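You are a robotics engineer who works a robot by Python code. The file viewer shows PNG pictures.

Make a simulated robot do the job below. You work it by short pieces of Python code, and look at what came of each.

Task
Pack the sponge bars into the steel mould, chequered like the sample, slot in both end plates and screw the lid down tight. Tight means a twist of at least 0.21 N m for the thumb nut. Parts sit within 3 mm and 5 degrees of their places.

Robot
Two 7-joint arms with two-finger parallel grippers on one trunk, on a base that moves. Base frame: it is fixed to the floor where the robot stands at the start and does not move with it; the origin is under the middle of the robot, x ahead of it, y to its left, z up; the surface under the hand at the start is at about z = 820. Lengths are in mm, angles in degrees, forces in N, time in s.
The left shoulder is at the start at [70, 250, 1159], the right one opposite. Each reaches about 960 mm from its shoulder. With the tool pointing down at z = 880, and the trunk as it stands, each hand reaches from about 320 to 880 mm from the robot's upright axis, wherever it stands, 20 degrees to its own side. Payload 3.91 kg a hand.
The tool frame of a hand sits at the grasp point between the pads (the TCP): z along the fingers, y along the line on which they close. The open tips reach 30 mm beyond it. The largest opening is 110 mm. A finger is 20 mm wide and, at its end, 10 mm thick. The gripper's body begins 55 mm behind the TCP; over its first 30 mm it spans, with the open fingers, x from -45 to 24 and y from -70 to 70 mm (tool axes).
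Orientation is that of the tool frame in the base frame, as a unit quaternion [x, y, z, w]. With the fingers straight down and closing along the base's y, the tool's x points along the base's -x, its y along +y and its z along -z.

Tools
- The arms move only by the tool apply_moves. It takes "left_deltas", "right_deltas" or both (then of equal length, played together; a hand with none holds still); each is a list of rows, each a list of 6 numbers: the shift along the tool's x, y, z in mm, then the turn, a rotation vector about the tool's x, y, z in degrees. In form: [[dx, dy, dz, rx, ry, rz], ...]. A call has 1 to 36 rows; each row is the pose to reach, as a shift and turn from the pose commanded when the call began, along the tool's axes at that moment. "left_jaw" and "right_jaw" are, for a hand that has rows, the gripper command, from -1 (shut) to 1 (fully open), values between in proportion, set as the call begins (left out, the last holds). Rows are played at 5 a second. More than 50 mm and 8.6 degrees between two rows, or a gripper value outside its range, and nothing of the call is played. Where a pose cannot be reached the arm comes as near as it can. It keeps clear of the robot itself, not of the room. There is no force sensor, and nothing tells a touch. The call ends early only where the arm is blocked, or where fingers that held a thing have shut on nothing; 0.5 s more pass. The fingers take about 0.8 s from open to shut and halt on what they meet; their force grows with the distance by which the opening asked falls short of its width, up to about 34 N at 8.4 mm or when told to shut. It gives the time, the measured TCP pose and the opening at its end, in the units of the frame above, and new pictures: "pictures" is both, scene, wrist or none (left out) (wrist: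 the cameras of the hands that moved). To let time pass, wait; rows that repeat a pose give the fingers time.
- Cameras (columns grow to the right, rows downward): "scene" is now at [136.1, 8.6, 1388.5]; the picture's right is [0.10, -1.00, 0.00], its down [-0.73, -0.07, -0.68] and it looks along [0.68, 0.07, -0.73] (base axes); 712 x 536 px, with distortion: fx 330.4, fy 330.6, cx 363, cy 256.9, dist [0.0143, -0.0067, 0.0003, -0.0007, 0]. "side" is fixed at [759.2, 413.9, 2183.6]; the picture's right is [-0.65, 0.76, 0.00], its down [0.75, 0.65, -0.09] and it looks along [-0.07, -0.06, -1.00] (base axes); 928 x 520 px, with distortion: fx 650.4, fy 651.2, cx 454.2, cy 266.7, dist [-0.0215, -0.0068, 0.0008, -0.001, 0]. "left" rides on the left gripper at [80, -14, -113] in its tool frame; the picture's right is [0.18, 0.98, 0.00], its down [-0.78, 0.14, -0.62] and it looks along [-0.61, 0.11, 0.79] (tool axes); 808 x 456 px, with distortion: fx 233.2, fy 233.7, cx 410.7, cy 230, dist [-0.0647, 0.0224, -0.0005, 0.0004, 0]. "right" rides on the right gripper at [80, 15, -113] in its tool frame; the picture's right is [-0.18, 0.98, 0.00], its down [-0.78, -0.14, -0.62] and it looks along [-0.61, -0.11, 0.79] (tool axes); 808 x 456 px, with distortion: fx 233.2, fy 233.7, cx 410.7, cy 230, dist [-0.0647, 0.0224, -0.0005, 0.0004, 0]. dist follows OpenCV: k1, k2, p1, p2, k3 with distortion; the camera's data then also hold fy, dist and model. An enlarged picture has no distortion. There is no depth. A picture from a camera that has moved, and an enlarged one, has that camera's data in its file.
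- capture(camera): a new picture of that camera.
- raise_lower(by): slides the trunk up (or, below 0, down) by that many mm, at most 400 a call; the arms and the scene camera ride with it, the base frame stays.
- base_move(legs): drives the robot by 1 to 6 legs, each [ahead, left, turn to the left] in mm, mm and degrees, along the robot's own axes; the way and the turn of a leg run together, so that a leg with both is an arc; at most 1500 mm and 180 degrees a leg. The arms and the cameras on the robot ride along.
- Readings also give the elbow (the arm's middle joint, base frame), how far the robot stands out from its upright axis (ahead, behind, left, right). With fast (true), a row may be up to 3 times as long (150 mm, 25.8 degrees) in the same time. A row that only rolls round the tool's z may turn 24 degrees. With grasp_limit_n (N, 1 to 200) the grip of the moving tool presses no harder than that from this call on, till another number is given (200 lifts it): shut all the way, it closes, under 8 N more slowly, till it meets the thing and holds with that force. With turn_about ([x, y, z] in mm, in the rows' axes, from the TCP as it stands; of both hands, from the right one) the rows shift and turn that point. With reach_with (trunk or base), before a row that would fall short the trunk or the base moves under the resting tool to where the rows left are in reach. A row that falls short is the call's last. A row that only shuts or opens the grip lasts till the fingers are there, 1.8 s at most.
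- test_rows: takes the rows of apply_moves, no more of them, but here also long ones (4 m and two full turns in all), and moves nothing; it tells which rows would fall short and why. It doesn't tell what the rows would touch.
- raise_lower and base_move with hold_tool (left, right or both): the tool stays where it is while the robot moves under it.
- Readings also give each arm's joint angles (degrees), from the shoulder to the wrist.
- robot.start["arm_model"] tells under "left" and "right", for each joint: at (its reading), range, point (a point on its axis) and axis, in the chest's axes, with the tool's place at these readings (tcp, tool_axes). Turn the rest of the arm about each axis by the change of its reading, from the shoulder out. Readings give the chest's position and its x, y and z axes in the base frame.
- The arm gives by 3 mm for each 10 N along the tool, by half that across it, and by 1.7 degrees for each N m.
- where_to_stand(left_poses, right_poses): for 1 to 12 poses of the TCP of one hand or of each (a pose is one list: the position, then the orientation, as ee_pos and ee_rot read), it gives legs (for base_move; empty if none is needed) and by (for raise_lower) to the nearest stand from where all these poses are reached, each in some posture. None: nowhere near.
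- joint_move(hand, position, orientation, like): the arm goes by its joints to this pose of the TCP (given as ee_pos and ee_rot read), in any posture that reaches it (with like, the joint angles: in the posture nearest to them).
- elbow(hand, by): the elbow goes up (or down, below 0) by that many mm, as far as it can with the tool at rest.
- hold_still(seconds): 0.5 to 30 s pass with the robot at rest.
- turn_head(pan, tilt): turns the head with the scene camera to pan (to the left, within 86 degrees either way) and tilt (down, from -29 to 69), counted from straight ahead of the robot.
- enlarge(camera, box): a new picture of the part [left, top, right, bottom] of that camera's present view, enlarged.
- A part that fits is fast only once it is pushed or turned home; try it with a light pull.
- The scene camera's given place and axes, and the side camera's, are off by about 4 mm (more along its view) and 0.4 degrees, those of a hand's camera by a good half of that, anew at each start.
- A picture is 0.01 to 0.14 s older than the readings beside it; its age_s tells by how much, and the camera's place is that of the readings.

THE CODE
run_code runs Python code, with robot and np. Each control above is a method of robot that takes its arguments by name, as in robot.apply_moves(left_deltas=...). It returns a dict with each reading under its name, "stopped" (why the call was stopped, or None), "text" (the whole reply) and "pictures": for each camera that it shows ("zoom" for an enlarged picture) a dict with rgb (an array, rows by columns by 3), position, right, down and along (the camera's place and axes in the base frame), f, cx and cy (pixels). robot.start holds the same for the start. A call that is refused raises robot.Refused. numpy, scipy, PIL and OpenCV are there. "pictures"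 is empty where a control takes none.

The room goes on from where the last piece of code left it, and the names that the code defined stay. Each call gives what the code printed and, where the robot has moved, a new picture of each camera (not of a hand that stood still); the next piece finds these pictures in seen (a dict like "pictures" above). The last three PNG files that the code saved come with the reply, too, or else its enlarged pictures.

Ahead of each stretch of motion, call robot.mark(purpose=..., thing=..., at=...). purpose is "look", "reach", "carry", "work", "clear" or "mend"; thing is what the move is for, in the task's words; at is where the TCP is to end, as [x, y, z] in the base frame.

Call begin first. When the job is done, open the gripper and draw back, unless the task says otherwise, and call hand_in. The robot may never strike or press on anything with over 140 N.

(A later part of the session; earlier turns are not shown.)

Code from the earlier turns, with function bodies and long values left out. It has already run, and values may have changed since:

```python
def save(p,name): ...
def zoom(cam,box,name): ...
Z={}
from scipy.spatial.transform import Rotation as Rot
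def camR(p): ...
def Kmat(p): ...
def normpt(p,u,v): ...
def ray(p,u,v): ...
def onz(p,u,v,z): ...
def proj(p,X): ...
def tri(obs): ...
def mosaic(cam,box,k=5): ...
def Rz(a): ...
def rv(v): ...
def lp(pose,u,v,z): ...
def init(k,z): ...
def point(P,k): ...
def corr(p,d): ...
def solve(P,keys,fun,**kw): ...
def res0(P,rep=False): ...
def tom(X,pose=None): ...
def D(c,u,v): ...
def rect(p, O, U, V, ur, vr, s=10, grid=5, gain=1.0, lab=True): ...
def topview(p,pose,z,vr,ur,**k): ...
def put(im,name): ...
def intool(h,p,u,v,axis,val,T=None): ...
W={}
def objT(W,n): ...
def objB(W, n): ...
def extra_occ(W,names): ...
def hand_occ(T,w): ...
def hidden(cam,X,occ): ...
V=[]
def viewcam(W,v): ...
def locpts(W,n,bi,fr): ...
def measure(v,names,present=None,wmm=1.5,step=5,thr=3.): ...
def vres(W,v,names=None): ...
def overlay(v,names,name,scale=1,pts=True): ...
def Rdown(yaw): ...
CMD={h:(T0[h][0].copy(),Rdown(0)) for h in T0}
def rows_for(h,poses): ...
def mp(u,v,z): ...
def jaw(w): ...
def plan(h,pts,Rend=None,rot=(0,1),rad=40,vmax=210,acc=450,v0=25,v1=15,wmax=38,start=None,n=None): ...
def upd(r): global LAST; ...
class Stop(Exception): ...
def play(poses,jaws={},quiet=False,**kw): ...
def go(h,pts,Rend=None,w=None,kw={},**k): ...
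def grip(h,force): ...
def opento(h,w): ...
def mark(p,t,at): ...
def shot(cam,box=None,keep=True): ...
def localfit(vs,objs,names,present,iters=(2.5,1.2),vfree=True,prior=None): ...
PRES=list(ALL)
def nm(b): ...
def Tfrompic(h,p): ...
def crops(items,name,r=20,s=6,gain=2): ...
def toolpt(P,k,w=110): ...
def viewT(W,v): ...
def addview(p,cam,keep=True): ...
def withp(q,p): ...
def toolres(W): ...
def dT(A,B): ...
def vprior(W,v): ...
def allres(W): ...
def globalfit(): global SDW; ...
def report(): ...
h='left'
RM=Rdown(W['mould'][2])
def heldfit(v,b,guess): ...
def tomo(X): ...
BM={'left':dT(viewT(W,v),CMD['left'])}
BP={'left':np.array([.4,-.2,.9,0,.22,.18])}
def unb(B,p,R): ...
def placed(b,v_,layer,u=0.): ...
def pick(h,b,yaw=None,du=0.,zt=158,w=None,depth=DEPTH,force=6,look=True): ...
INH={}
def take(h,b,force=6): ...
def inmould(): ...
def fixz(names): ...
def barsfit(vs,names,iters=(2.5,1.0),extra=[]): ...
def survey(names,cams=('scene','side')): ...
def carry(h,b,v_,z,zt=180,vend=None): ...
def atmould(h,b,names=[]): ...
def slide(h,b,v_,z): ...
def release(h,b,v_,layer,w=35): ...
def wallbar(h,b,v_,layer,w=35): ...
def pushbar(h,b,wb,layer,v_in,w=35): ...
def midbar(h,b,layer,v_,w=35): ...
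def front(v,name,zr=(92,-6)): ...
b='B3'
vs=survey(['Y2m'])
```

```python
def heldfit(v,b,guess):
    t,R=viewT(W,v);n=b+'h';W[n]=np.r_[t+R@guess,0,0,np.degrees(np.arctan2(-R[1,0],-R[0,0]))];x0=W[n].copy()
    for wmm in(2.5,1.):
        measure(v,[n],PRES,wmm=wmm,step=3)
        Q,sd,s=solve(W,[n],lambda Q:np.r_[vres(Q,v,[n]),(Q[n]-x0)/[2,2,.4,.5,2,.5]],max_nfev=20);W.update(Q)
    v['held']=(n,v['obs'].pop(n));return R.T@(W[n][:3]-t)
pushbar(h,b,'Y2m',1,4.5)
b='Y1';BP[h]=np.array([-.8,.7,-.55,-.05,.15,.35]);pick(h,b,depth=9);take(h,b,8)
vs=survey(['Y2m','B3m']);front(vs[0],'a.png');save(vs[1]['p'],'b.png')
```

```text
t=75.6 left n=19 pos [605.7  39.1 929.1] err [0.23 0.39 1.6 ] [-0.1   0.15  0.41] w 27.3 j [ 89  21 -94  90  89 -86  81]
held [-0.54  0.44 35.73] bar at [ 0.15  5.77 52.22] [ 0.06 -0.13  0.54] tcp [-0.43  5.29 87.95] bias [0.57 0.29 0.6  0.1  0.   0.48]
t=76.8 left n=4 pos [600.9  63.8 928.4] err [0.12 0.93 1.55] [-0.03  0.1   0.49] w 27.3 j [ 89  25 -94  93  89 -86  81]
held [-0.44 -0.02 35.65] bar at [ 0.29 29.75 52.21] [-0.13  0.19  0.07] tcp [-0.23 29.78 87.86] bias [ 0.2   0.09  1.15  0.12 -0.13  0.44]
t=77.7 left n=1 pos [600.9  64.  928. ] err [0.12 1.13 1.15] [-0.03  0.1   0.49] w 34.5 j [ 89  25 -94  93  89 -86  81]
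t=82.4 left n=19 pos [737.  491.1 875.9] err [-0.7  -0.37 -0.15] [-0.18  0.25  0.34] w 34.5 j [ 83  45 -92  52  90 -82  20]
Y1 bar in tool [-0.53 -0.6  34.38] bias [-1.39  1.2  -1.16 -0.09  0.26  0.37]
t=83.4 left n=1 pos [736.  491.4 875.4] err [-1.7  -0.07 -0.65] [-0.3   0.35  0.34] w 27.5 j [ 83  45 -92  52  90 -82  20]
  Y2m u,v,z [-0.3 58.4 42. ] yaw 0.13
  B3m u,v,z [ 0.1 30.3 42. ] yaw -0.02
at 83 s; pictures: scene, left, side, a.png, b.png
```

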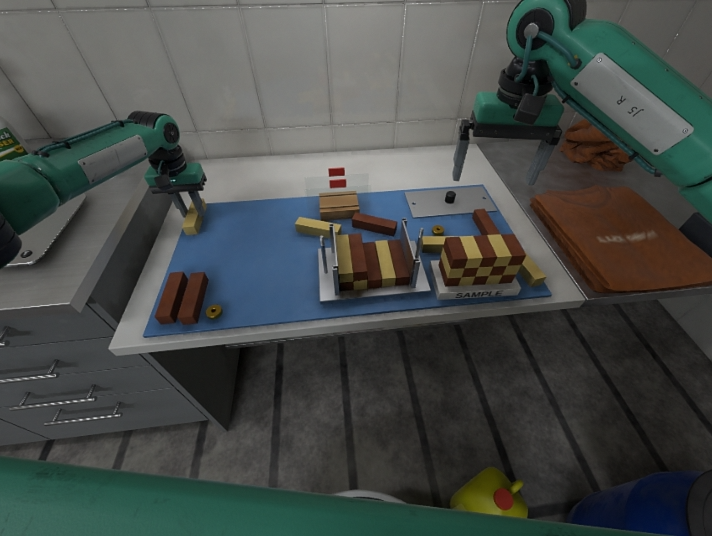

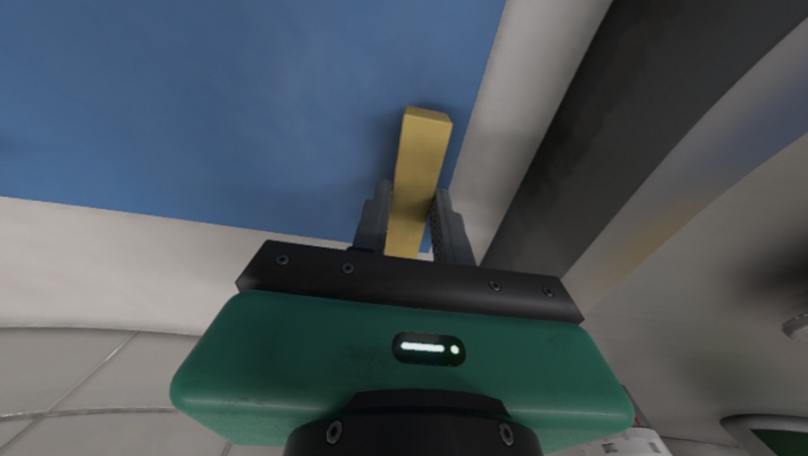

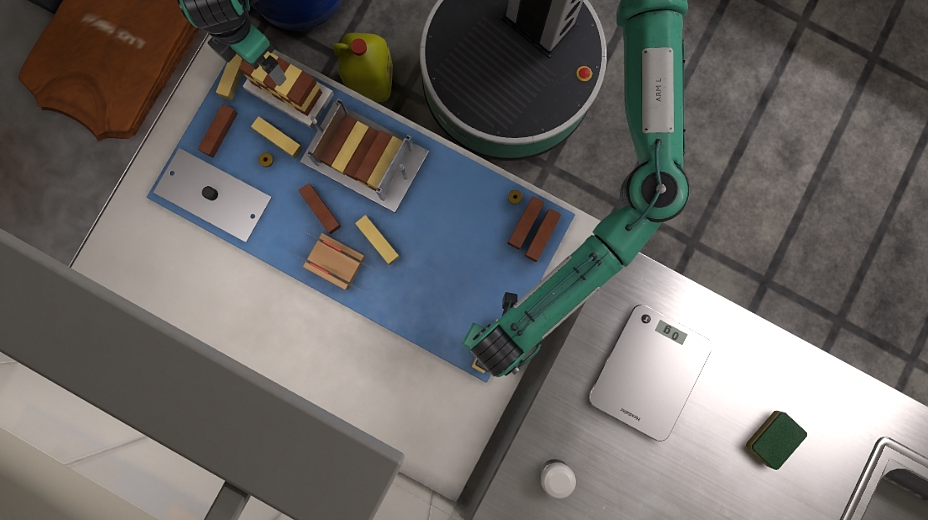

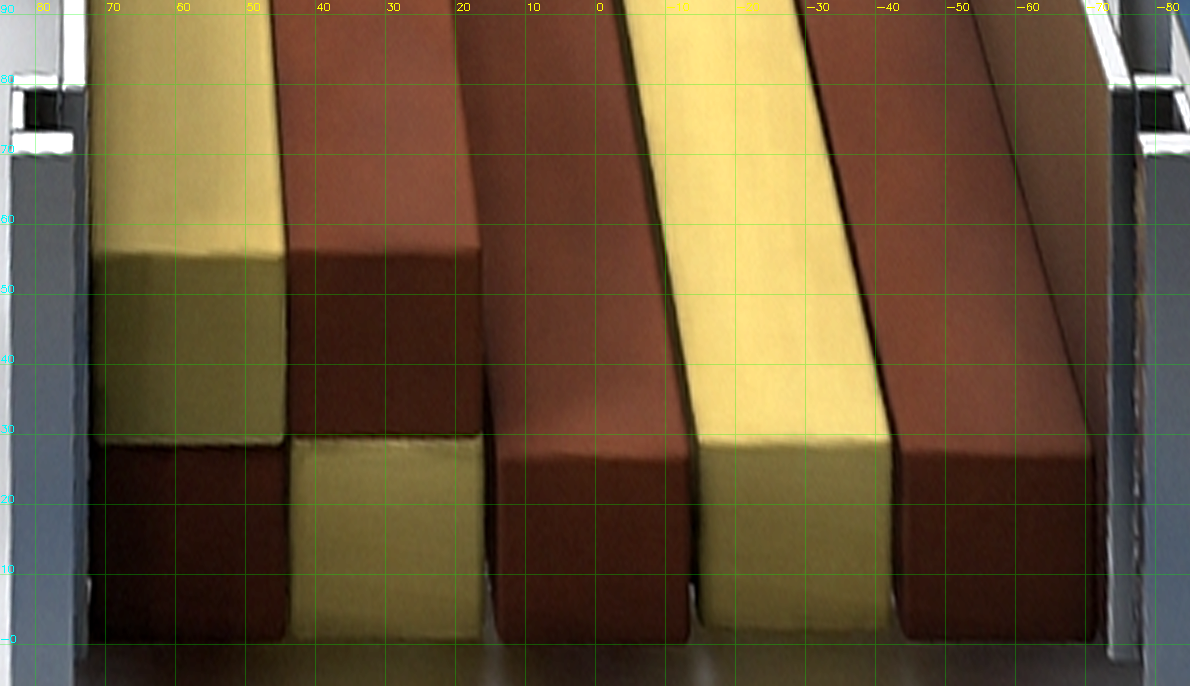

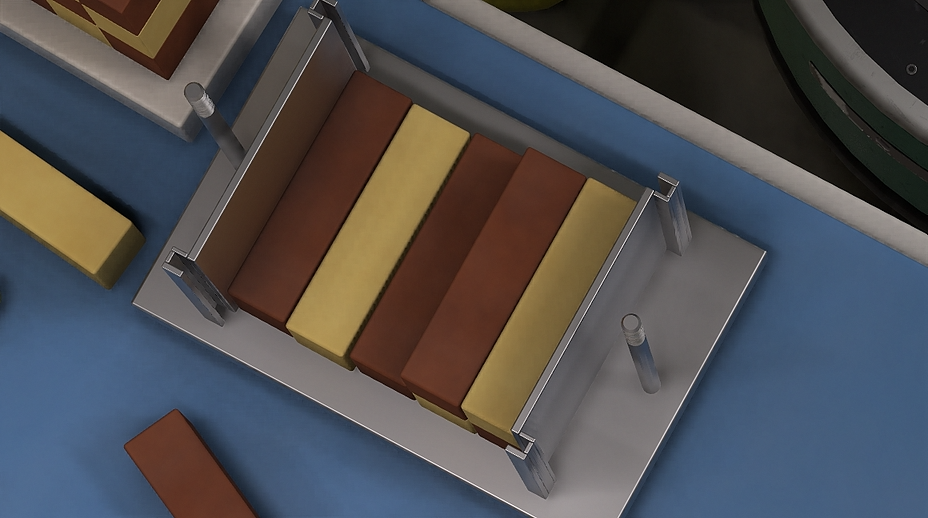

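```python
BM[h]=np.array([.7,0,.7,0,.05,.45])
wallbar(h,b,-37,1,w=34)
b='B2';BP[h]=np.array([-.8,0,0,-.2,.08,.4]);pick(h,b,depth=8);take(h,b,8)
vs=survey(['Y1m']);front(vs[0],'a.png');save(vs[1]['p'],'b.png')
```

```text
t=88.7 left n=22 pos [615.3  -4.  919.5] err [ 0.99 -1.67  2.77] [-0.15  0.38  0.46] w 27.5 j [ 88  15 -95  84  89 -85  82]
held [-0.37  0.16 34.43] bar at [ -0.42 -36.95  43.48] [0.24 0.63 0.38] tcp [ -0.72 -37.09  77.91] bias [ 0.54 -0.12  1.32 -0.07  0.16  0.41]
t=89.3 left n=1 pos [614.5  -3.2 917.7] err [ 0.19 -0.87  0.97] [-0.15  0.38  0.46] w 33.7 j [ 88  15 -95  84  89 -85  82]
t=93.9 left n=18 pos [496.2 382.  878.8] err [ 0.77 -1.64  2.3 ] [-0.1   0.21  0.29] w 33.7 j [ 85  71 -98 115  83 -79  57]
B2 bar in tool [ 0.17  0.42 36.41] bias [-0.47 -0.4   0.41 -0.16  0.2   0.36]
t=94.7 left n=1 pos [496.3 382.1 878.7] err [ 0.87 -1.54  2.2 ] [-0.22  0.31  0.29] w 27.5 j [ 85  71 -98 114  83 -79  57]
  Y1m u,v,z [  0.2 -37.3  42. ] yaw -0.12
at 95 s; pictures: scene, left, side, a.png, b.png
```

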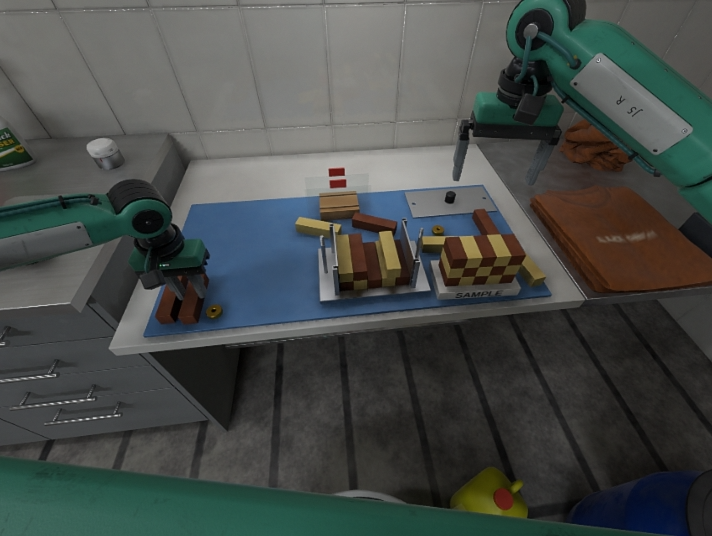

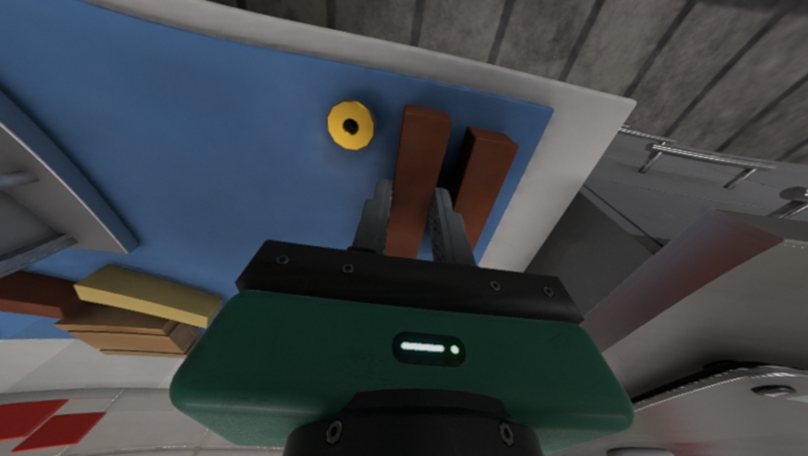

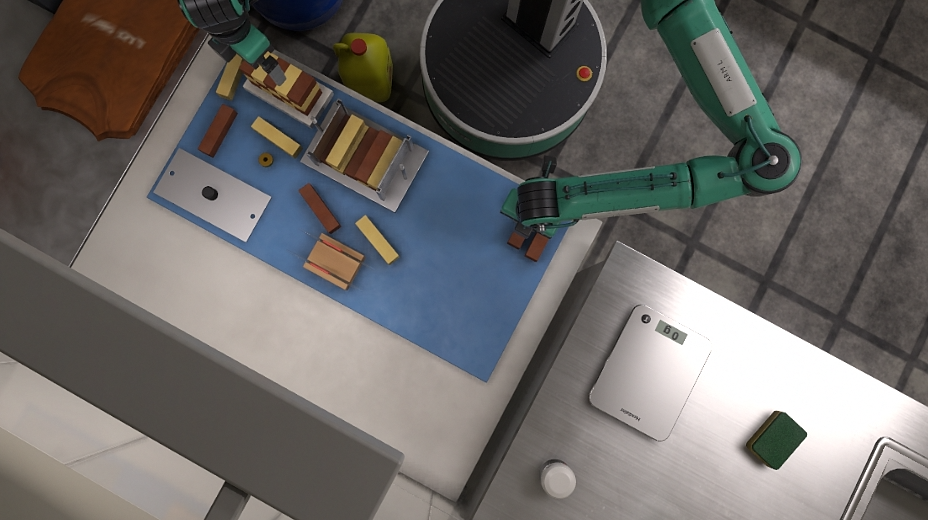

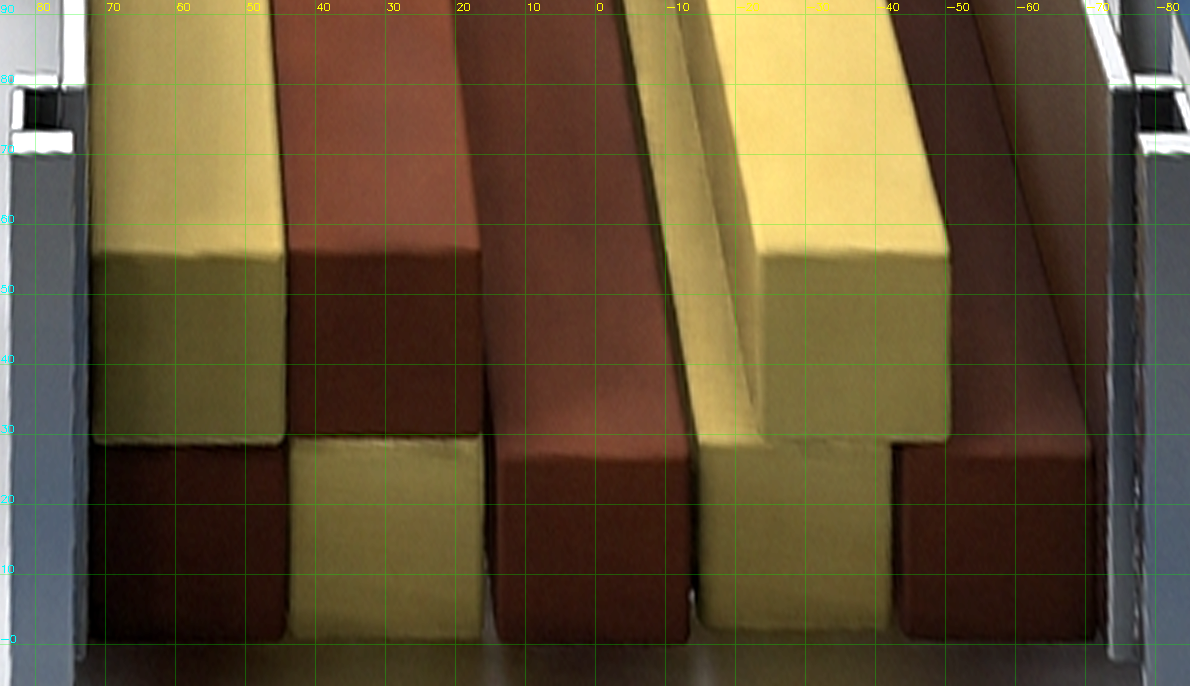

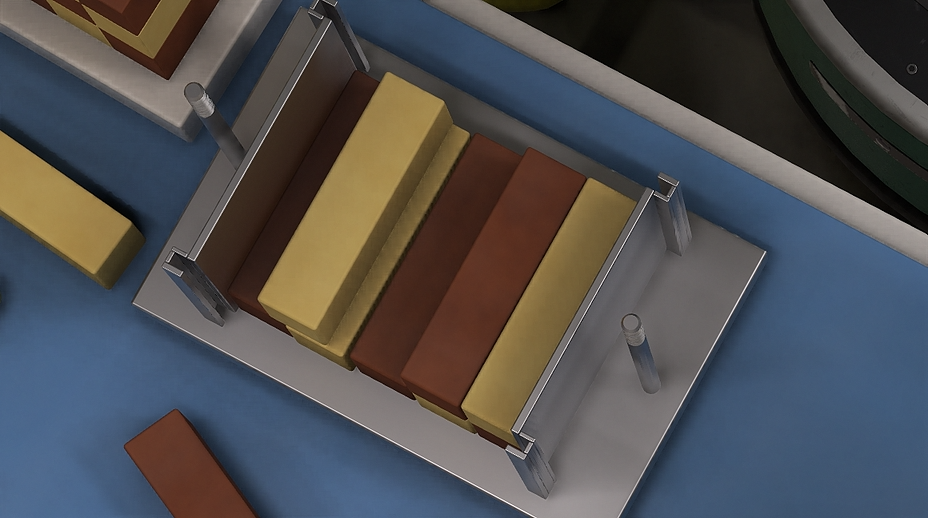

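```python
BM[h]=np.array([.6,0,.7,0,.05,.45])
def pushbar(h,b,wb,layer,v_in,w=35,vt=29.9):
    s=np.sign(tomo(W[wb][:3])[1]);carry(h,b,v_in,28*layer+60,vend=s*29.9);v,o=atmould(h,b)
    assert abs(o[0]-INH[h][0])<1.8 and abs(o[2]-INH[h][2])<3.5 and abs(W[b+'h'][4])<3,o
    INH[h][0]=o[0]
    slide(h,b,s*vt,28*layer+59.1);x=tomo(W[wb][:3]);W[wb][:3]=mp(x[0],s*58,x[2])
    v,o=atmould(h,b);x=tomo(W[b+'h'][:3]);assert abs(x[0])<1.6 and abs(x[1]-s*29.9)<1.1,x
    release(h,b,x[1],layer,w)
pushbar(h,b,'Y1m',1,-3.6,w=36,vt=30.1)
b='Y5';BP[h]=np.array([.3,.1,.3,-.1,.15,0]);pick(h,b,depth=8);take(h,b,8)
vs=survey(['Y1m','B2m','B3m']);front(vs[0],'a.png');save(vs[1]['p'],'b.png')
```

```text
t=99.4 left n=18 pos [609.5  31.1 928.7] err [1.57 0.66 1.26] [0.07 0.52 0.23] w 27.3 j [ 89  20 -94  89  90 -86  81]
held [ 0.26 -0.1  36.33] bar at [ 0.14 -3.48 51.7 ] [0.12 0.36 0.16] tcp [ 0.48 -3.5  88.03] bias [0.89 0.16 0.73 0.15 0.22 0.39]
t=100.6 left n=4 pos [613.9   3.4 927.8] err [ 0.48 -1.01  1.29] [-0.31  0.17  0.28] w 27.3 j [ 89  16 -94  86  89 -85  82]
held [ 0.13 -0.02 36.5 ] bar at [ -0.13 -30.28  51.49] [-0.02 -0.13  0.01] tcp [ -0.1  -30.09  87.99] bias [ 0.53  0.1   1.62 -0.07  0.    0.32]
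t=101.1 left n=1 pos [613.9   3.6 927.9] err [ 0.48 -0.81  1.39] [-0.19  0.18  0.4 ] w 36.1 j [ 89  16 -94  86  89 -85  82]
t=104.5 left n=15 pos [723.1 173.1 879.1] err [-0.1   0.24  2.9 ] [-0.26  0.16  0.16] w 36.1 j [ 85  26 -95  69  89 -81 123]
Y5 bar in tool [ 0.17  0.04 36.17] bias [ 0.36  0.37  0.47 -0.27  0.13  0.14]
t=105.5 left n=1 pos [722.8 173.2 879.1] err [-0.4   0.34  2.9 ] [-0.23  0.49  0.16] w 27.6 j [ 85  26 -95  68  89 -81 123]
  Y1m u,v,z [  0.  -58.1  42. ] yaw 0.02
  B2m u,v,z [ -0.  -30.6  42. ] yaw 0.21
  B3m u,v,z [ 0.1 30.3 42. ] yaw 0.02
at 106 s; pictures: scene, left, side, a.png, b.png
```

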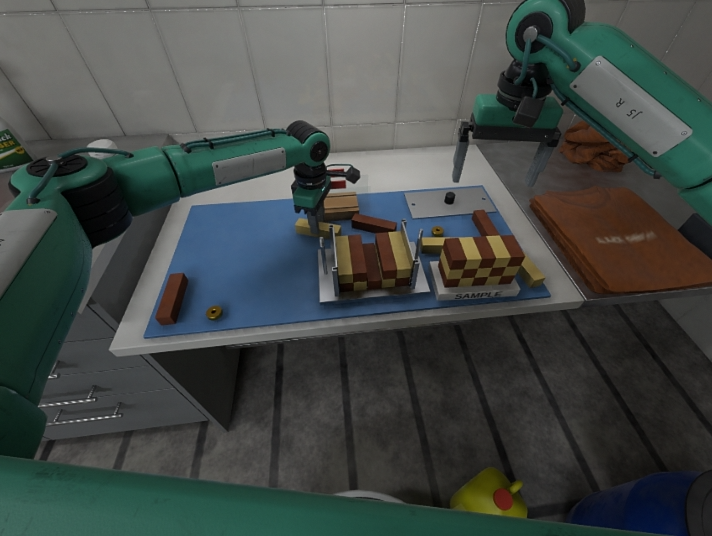

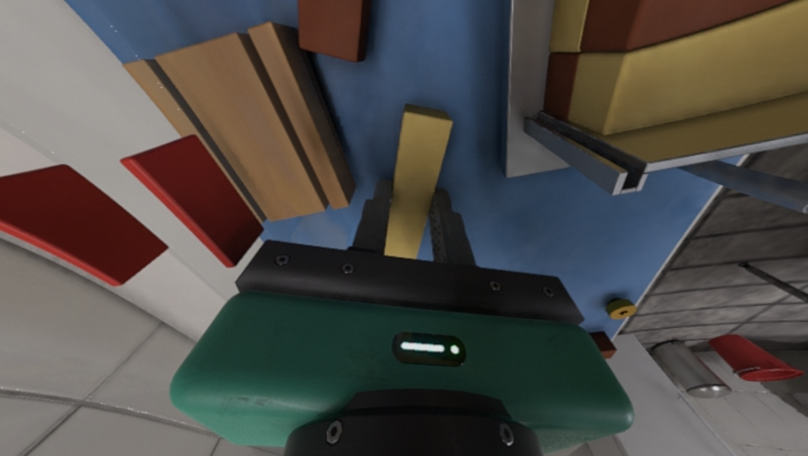

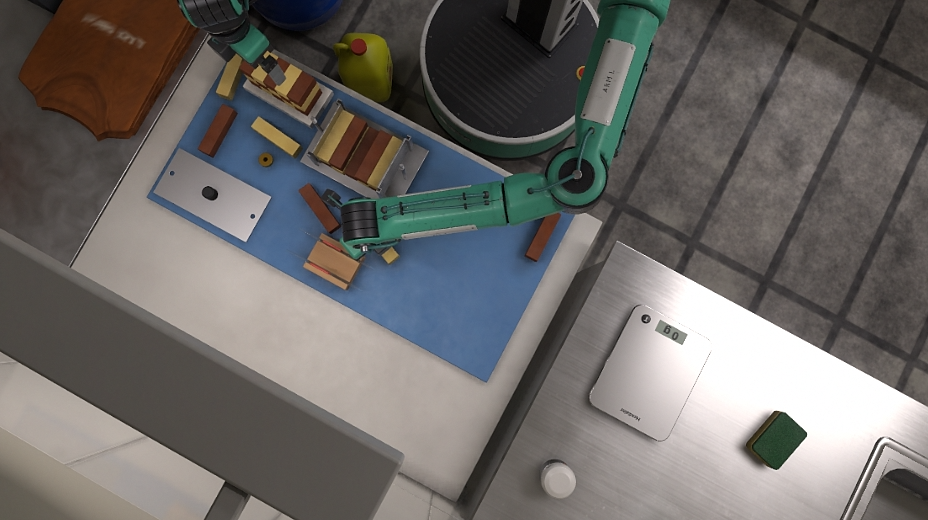

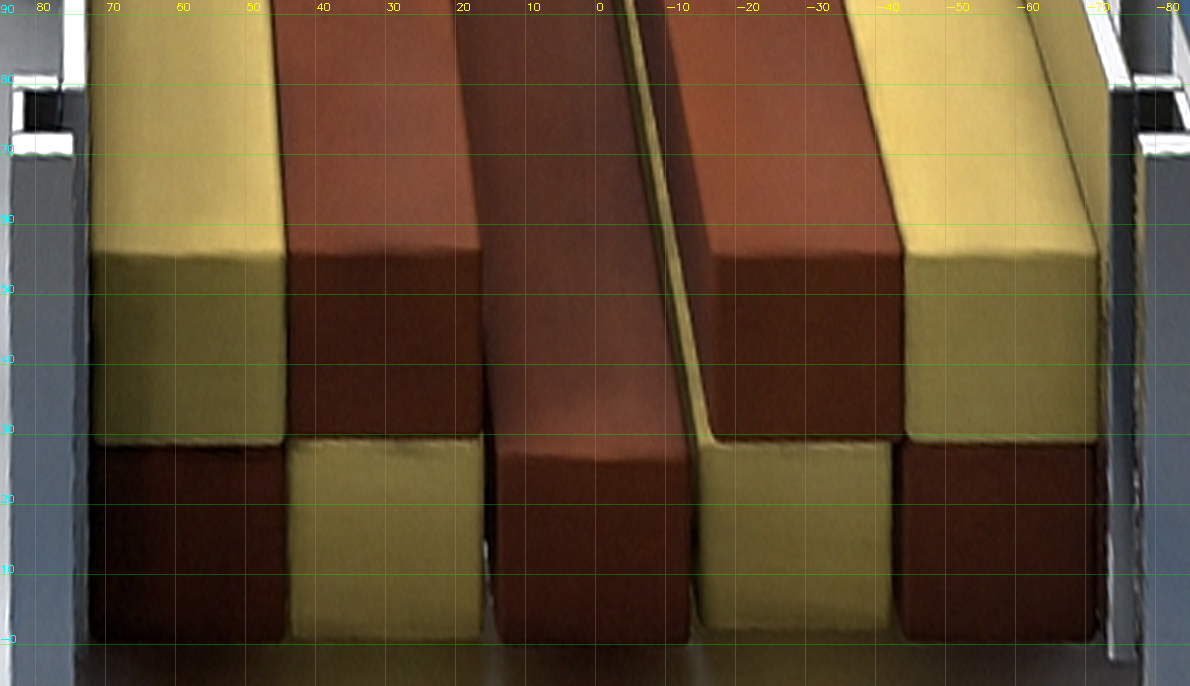

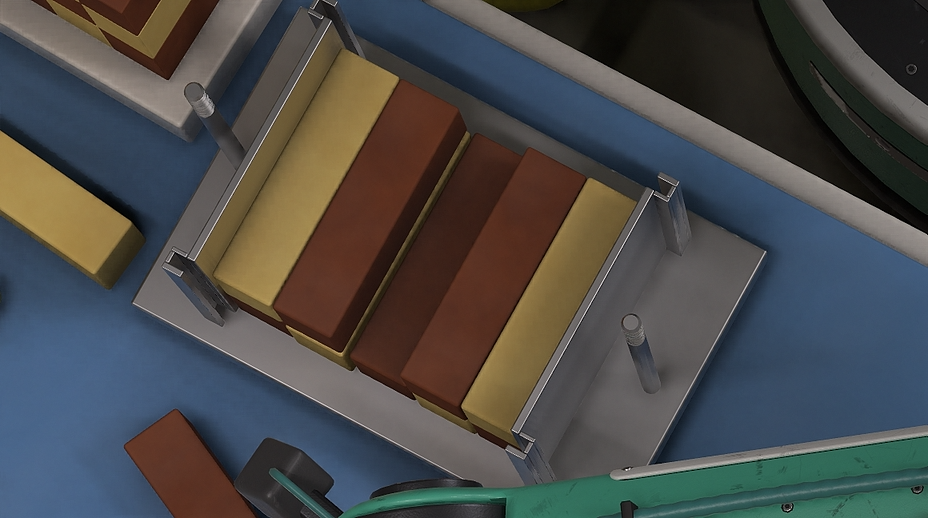

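```python
vPL=addview(mosaic('left',[0,0,700,300],2),'left');localfit([vPL],[],[n for n in PRES if n not in inmould()],PRES,prior=.5);save(vPL['p'],'vPL.jpg')
def carry(h,b,v_,z,zt=180,vend=None,r0=None):
    o=INH[h];p,R=unb(BM[h],mp(o[0],v_,z),RM);c=CMD[h][0];Z_=mp(0,0,zt)[2]
    mark('carry',nm(b),mp(o[0],v_ if vend is None else vend,z))
    big=np.degrees(Rot.from_matrix(R@CMD[h][1].T).magnitude())>30
    go(h,[[c[0],c[1],Z_],[p[0],p[1],Z_],p],R,rot=(80 if big else 40,zt-z+(0 if big else 15)),rad=[r0 or ((45,40) if big else (70,55)),(30,30)])
def dropin(h,b,layer,v_,w=35,z=59.1,**k):
    carry(h,b,v_,28*layer+z,**k);v,o=atmould(h,b);x=tomo(W[b+'h'][:3])
    assert abs(x[0])<1.3 and abs(x[1]-v_)<1.3 and abs(W[b+'h'][4])<3,x
    release(h,b,x[1],layer,w)
BM[h]=np.array([.9,.1,.8,.05,.1,.45])
dropin(h,b,1,-.1)
b='B1';BP[h]=np.array([-.5,-.3,.3,-.16,.2,.36]);pick(h,b,depth=9);take(h,b,8)
vs=survey(['Y5m']);front(vs[0],'a.png');save(vs[1]['p'],'b.png')
```

```text
t=109.3 left n=17 pos [607.9  33.6 928. ] err [ 1.02 -0.16  1.56] [-0.09  0.32  0.34] w 27.6 j [ 89  20 -94  89  89 -85  81]
held [ 0.58 -0.3  36.01] bar at [-0.14 -0.46 51.42] [-0.2   0.64  0.13] tcp [ 0.46 -0.15 87.43] bias [1.19 0.12 1.13 0.03 0.11 0.37]
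t=109.9 left n=1 pos [607.9  34.1 928.1] err [1.02 0.34 1.66] [-0.09  0.32  0.34] w 35.6 j [ 89  20 -94  89  89 -85  81]
t=114.5 left n=18 pos [489.7 426.2 875.5] err [-2.18 -1.03  0.3 ] [-0.06  0.33  0.14] w 35.6 j [ 84  76 -97 113  83 -79  51]
B1 bar in tool [-1.02 -0.81 35.14] bias [-1.68  0.21  0.44 -0.08  0.19  0.19]
t=115.5 left n=1 pos [489.  426.2 877.3] err [-2.88 -1.03  2.1 ] [-0.15  0.09  0.03] w 27.6 j [ 84  76 -97 113  83 -78  51]
  Y5m u,v,z [ 0.  -0.5 42. ] yaw -0.16
at 116 s; pictures: scene, left, side, a.png, b.png
```

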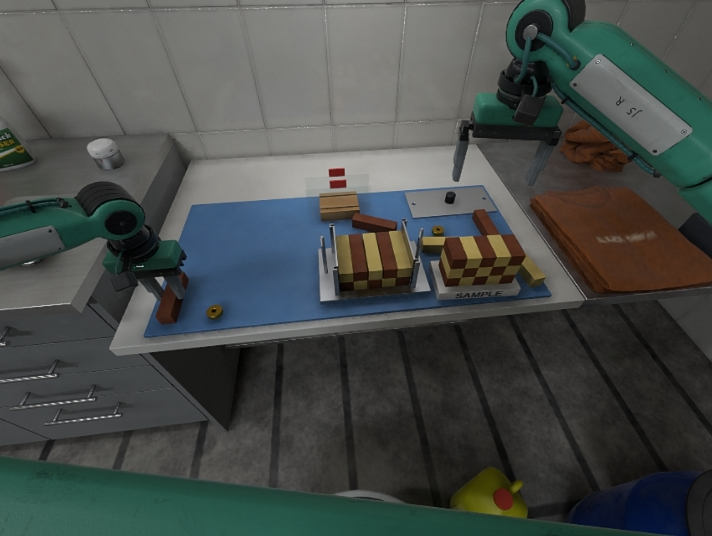

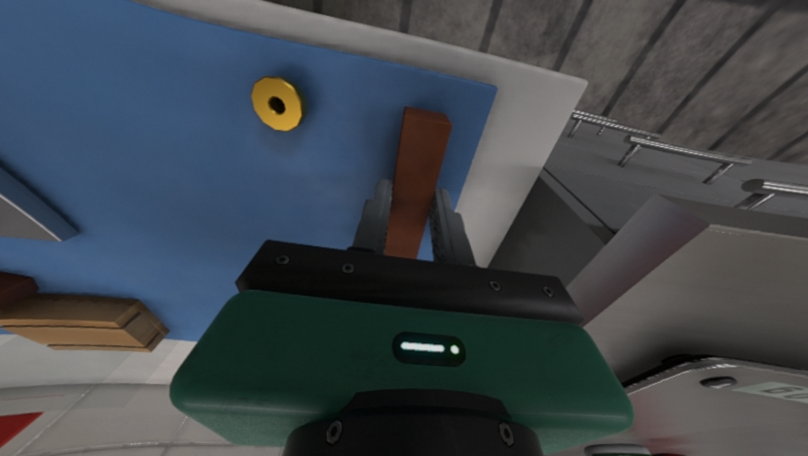

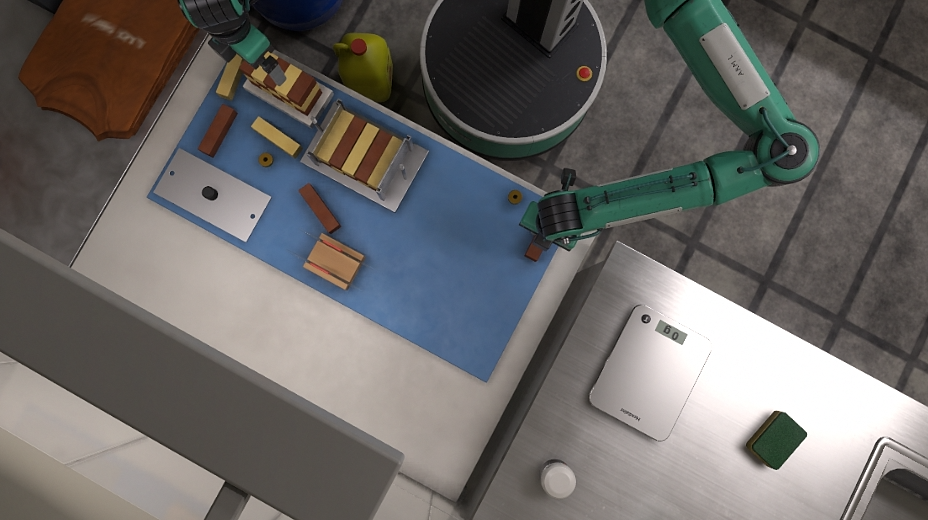

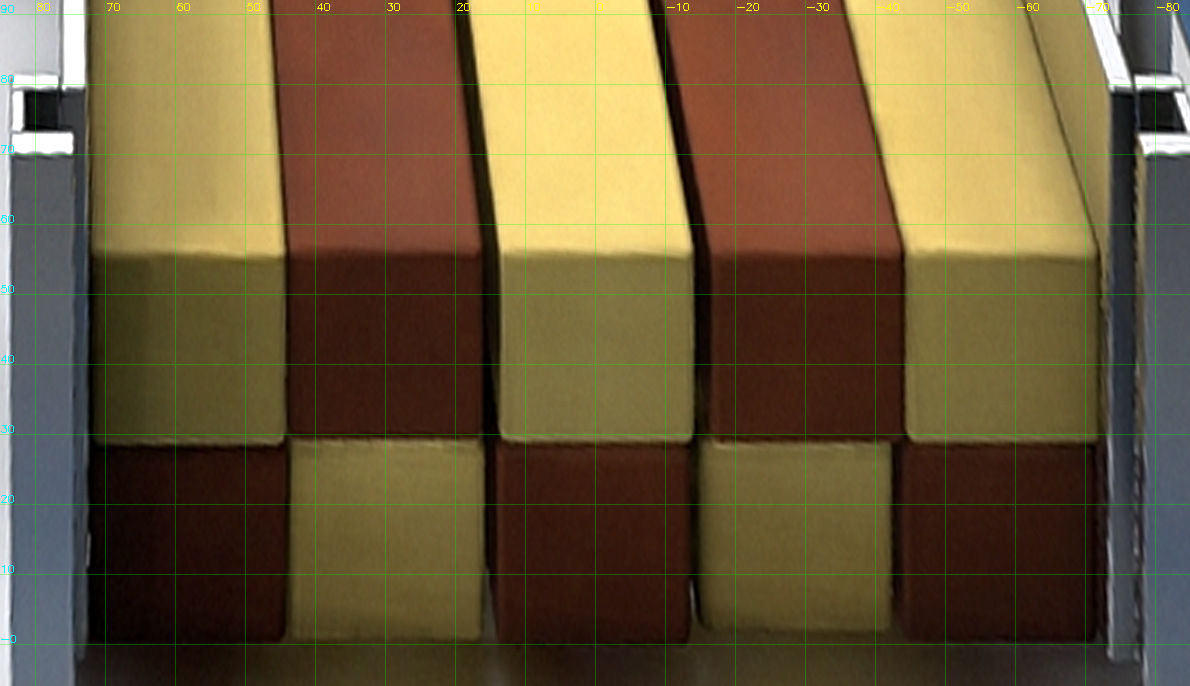

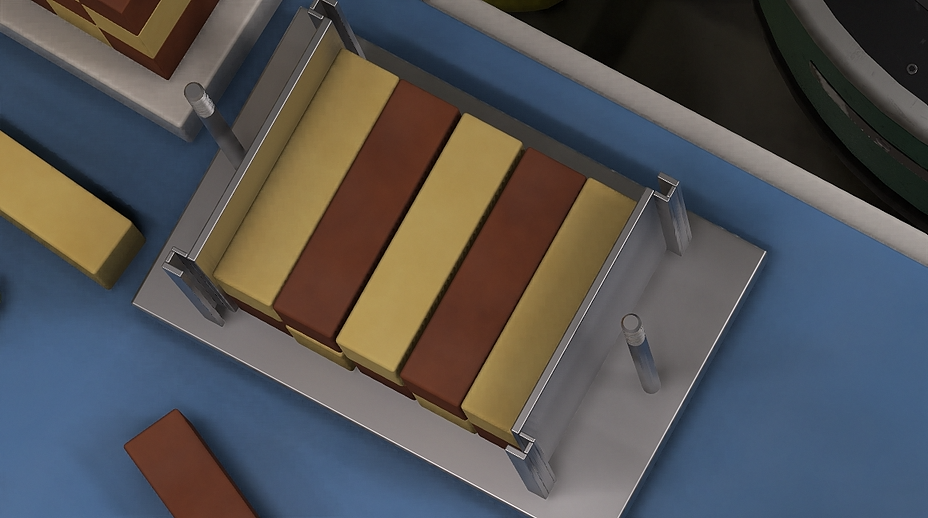

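```python
BM[h]=np.array([.7,0,.4,.05,.05,.42])
wallbar(h,b,41,2,w=36)
b='B7';BP[h]=np.array([.6,.2,.6,-.25,.13,.14]);pick(h,b,depth=8.5);take(h,b,8)
vs=survey(['B1m']);front(vs[0],'a.png');save(vs[1]['p'],'b.png')
```

```text
t=119.8 left n=17 pos [597.3  73.1 947.4] err [ 0.21 -0.64  1.62] [-0.18  0.03  0.31] w 27.6 j [ 90  26 -93  95  90 -87  81]
held [-1.09 -0.16 35.09] bar at [-0.13 40.36 71.56] [0.02 0.12 0.05] tcp [ -1.28  40.6  106.64] bias [ 0.54 -0.44  1.01 -0.05 -0.08  0.32]
t=120.4 left n=1 pos [597.4  72.8 947.4] err [ 0.31 -0.94  1.62] [-0.19  0.14  0.31] w 36.2 j [ 90  26 -93  94  90 -87  80]
t=124.3 left n=14 pos [751.8  37.4 877.4] err [ 0.23 -0.11  2.  ] [-0.16  0.2   0.29] w 36.2 j [ 85   7 -96  50  90 -82 121]
B7 bar in tool [ 0.98  0.02 35.41] bias [ 0.8   1.07  0.51 -0.11  0.07  0.33]
t=125.3 left n=1 pos [751.7  37.2 876.9] err [ 0.13 -0.31  1.5 ] [-0.05  0.43  0.29] w 27.6 j [ 85   6 -96  50  90 -82 121]
  B1m u,v,z [ 0.2 40.5 70. ] yaw 0.03
at 125 s; pictures: scene, left, side, a.png, b.png
```

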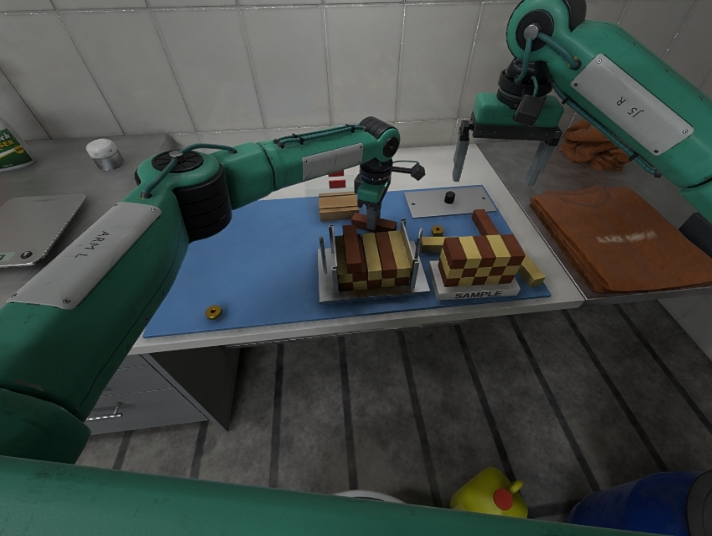

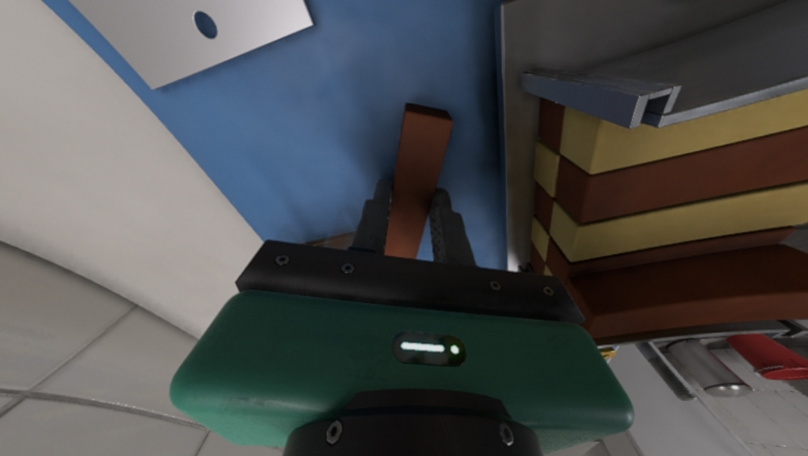

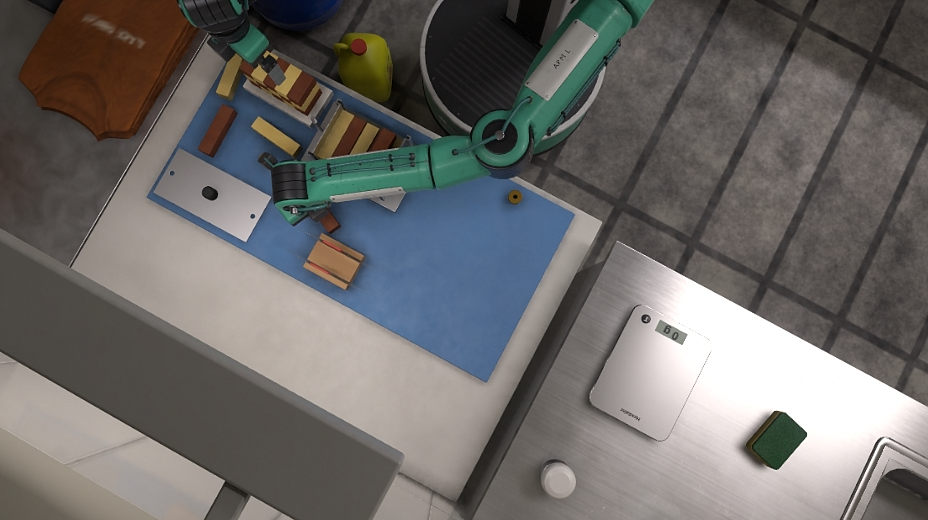

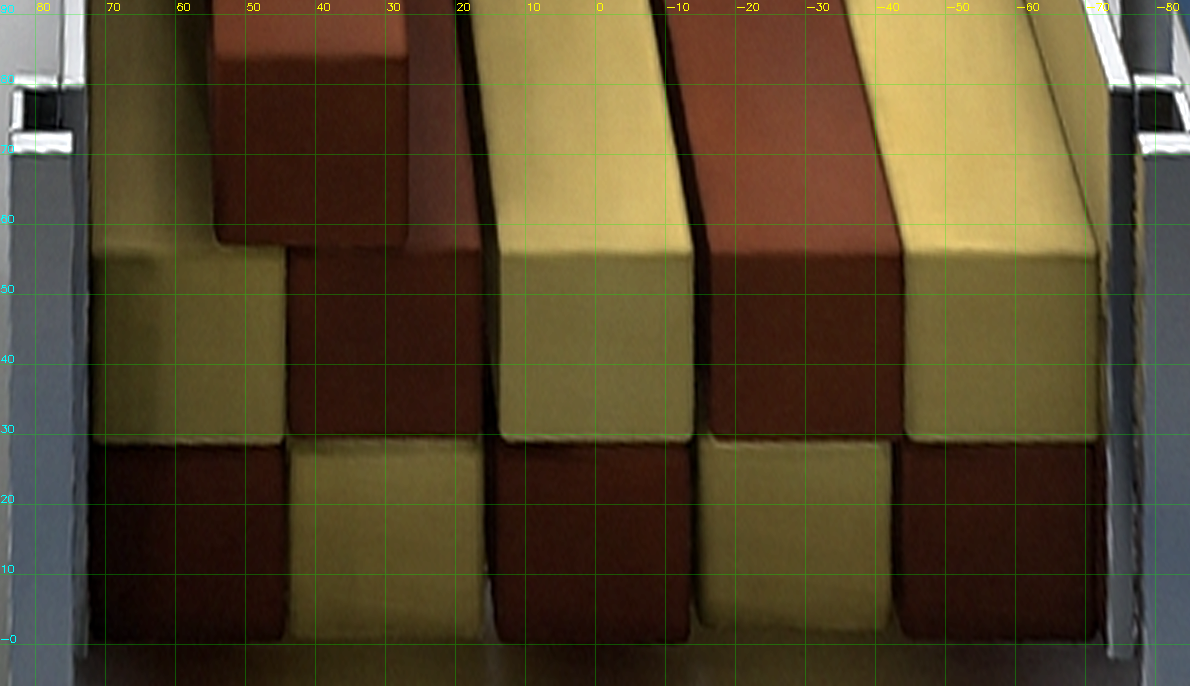

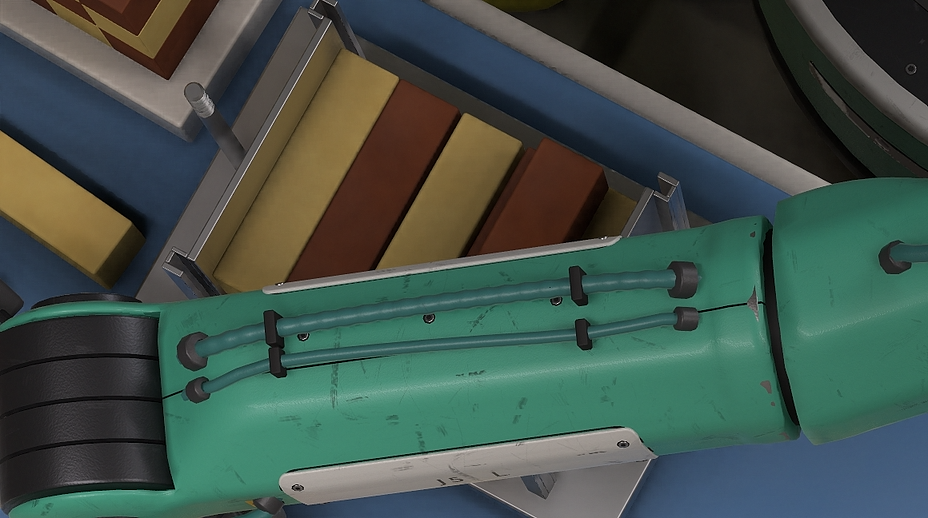

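```python
BM[h]=np.array([1.1,0,1.1,.0,.05,.38])
wallbar(h,b,-41,2,w=36)
CMD['right']=viewT(W,V[3])
tab1=np.array([790.9,131.,937.6])
c=CMD['left'][0];pl=tab1+[0,0,30+28]
g=np.r_[W['Y6'][:2],W['matz']+28-8+30]
PL=plan('left',[[c[0],c[1],1010],[pl[0]-25,pl[1]-20,1010],pl],Rdown(12.6-90),rot=(35,0),rad=[30,30])
PR=plan('right',[g+[0,0,130],g+[0,0,30]],Rdown(W['Y6'][2]-180),rot=(0,35),rad=60)
n=max(len(PL),len(PR));print(len(PL),len(PR))
PL=plan('left',[[c[0],c[1],1010],[pl[0]-25,pl[1]-20,1010],pl],Rdown(12.6-90),rot=(35,0),rad=[30,30],n=n)
PR=plan('right',[g+[0,0,130],g+[0,0,30]],Rdown(W['Y6'][2]-180),rot=(0,35),rad=60,n=n)
t=robot.test_rows(left_deltas=rows_for('left',PL),right_deltas=rows_for('right',PR))['text'];print(t);assert 'every row' in t
mark('reach',nm('Y6'),g)
play({'left':PL,'right':PR},{'left':jaw(22),'right':jaw(38)})
h='right';b='Y6'
v=addview(mosaic('right',[60,0,760,300],2),'right');st=[n for n in PRES if n not in inmould()];localfit([v],[],st,PRES,prior=.5);overlay(v,PRES,'a.png',.8)
print(dT(viewT(W,v),CMD[h]),W['v%d'%v['id']])
Z['tipR']=zoom('right',[335,165,490,252],'b.png');vR1=v
```

```text
t=129.0 left n=16 pos [615.9  -6.2 947.2] err [-0.35 -0.28  1.84] [-0.01  0.16  0.16] w 27.4 j [ 90  15 -93  84  90 -87  81]
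held [ 1.04 -0.16 35.46] bar at [ -0.75 -40.73  71.31] [ 0.18  0.9  -0.38] tcp [  0.27 -40.65 106.77] bias [0.33 0.19 1.56 0.13 0.05 0.19]
t=129.5 left n=1 pos [616.5  -7.1 947.1] err [ 0.25 -1.18  1.74] [0.1  0.18 0.16] w 36.2 j [ 90  15 -93  84  91 -87  81]
15 14
every row is in reach
t=133.6 left n=15 pos [792.5 132.4 996.9] err [1.6 1.4 1.3] [-0.14  0.55  0.22] w 21.1 j [ 92  12 -88  44  90 -93 -45]
t=133.6 right n=15 pos [ 696.5 -133.9  907.5] err [-1.59 -0.97  1.  ] [ 0.16  0.01 -0.04] w 38.3 j [  80   25  -82   75 -100   91  -46]
[-0.6  -0.91  0.94  0.07 -0.09  0.04] [ 0.81  1.45  1.54  0.03 -0.07 -0.09]
at 134 s; pictures: scene, right, left, side, a.png, b.png
```

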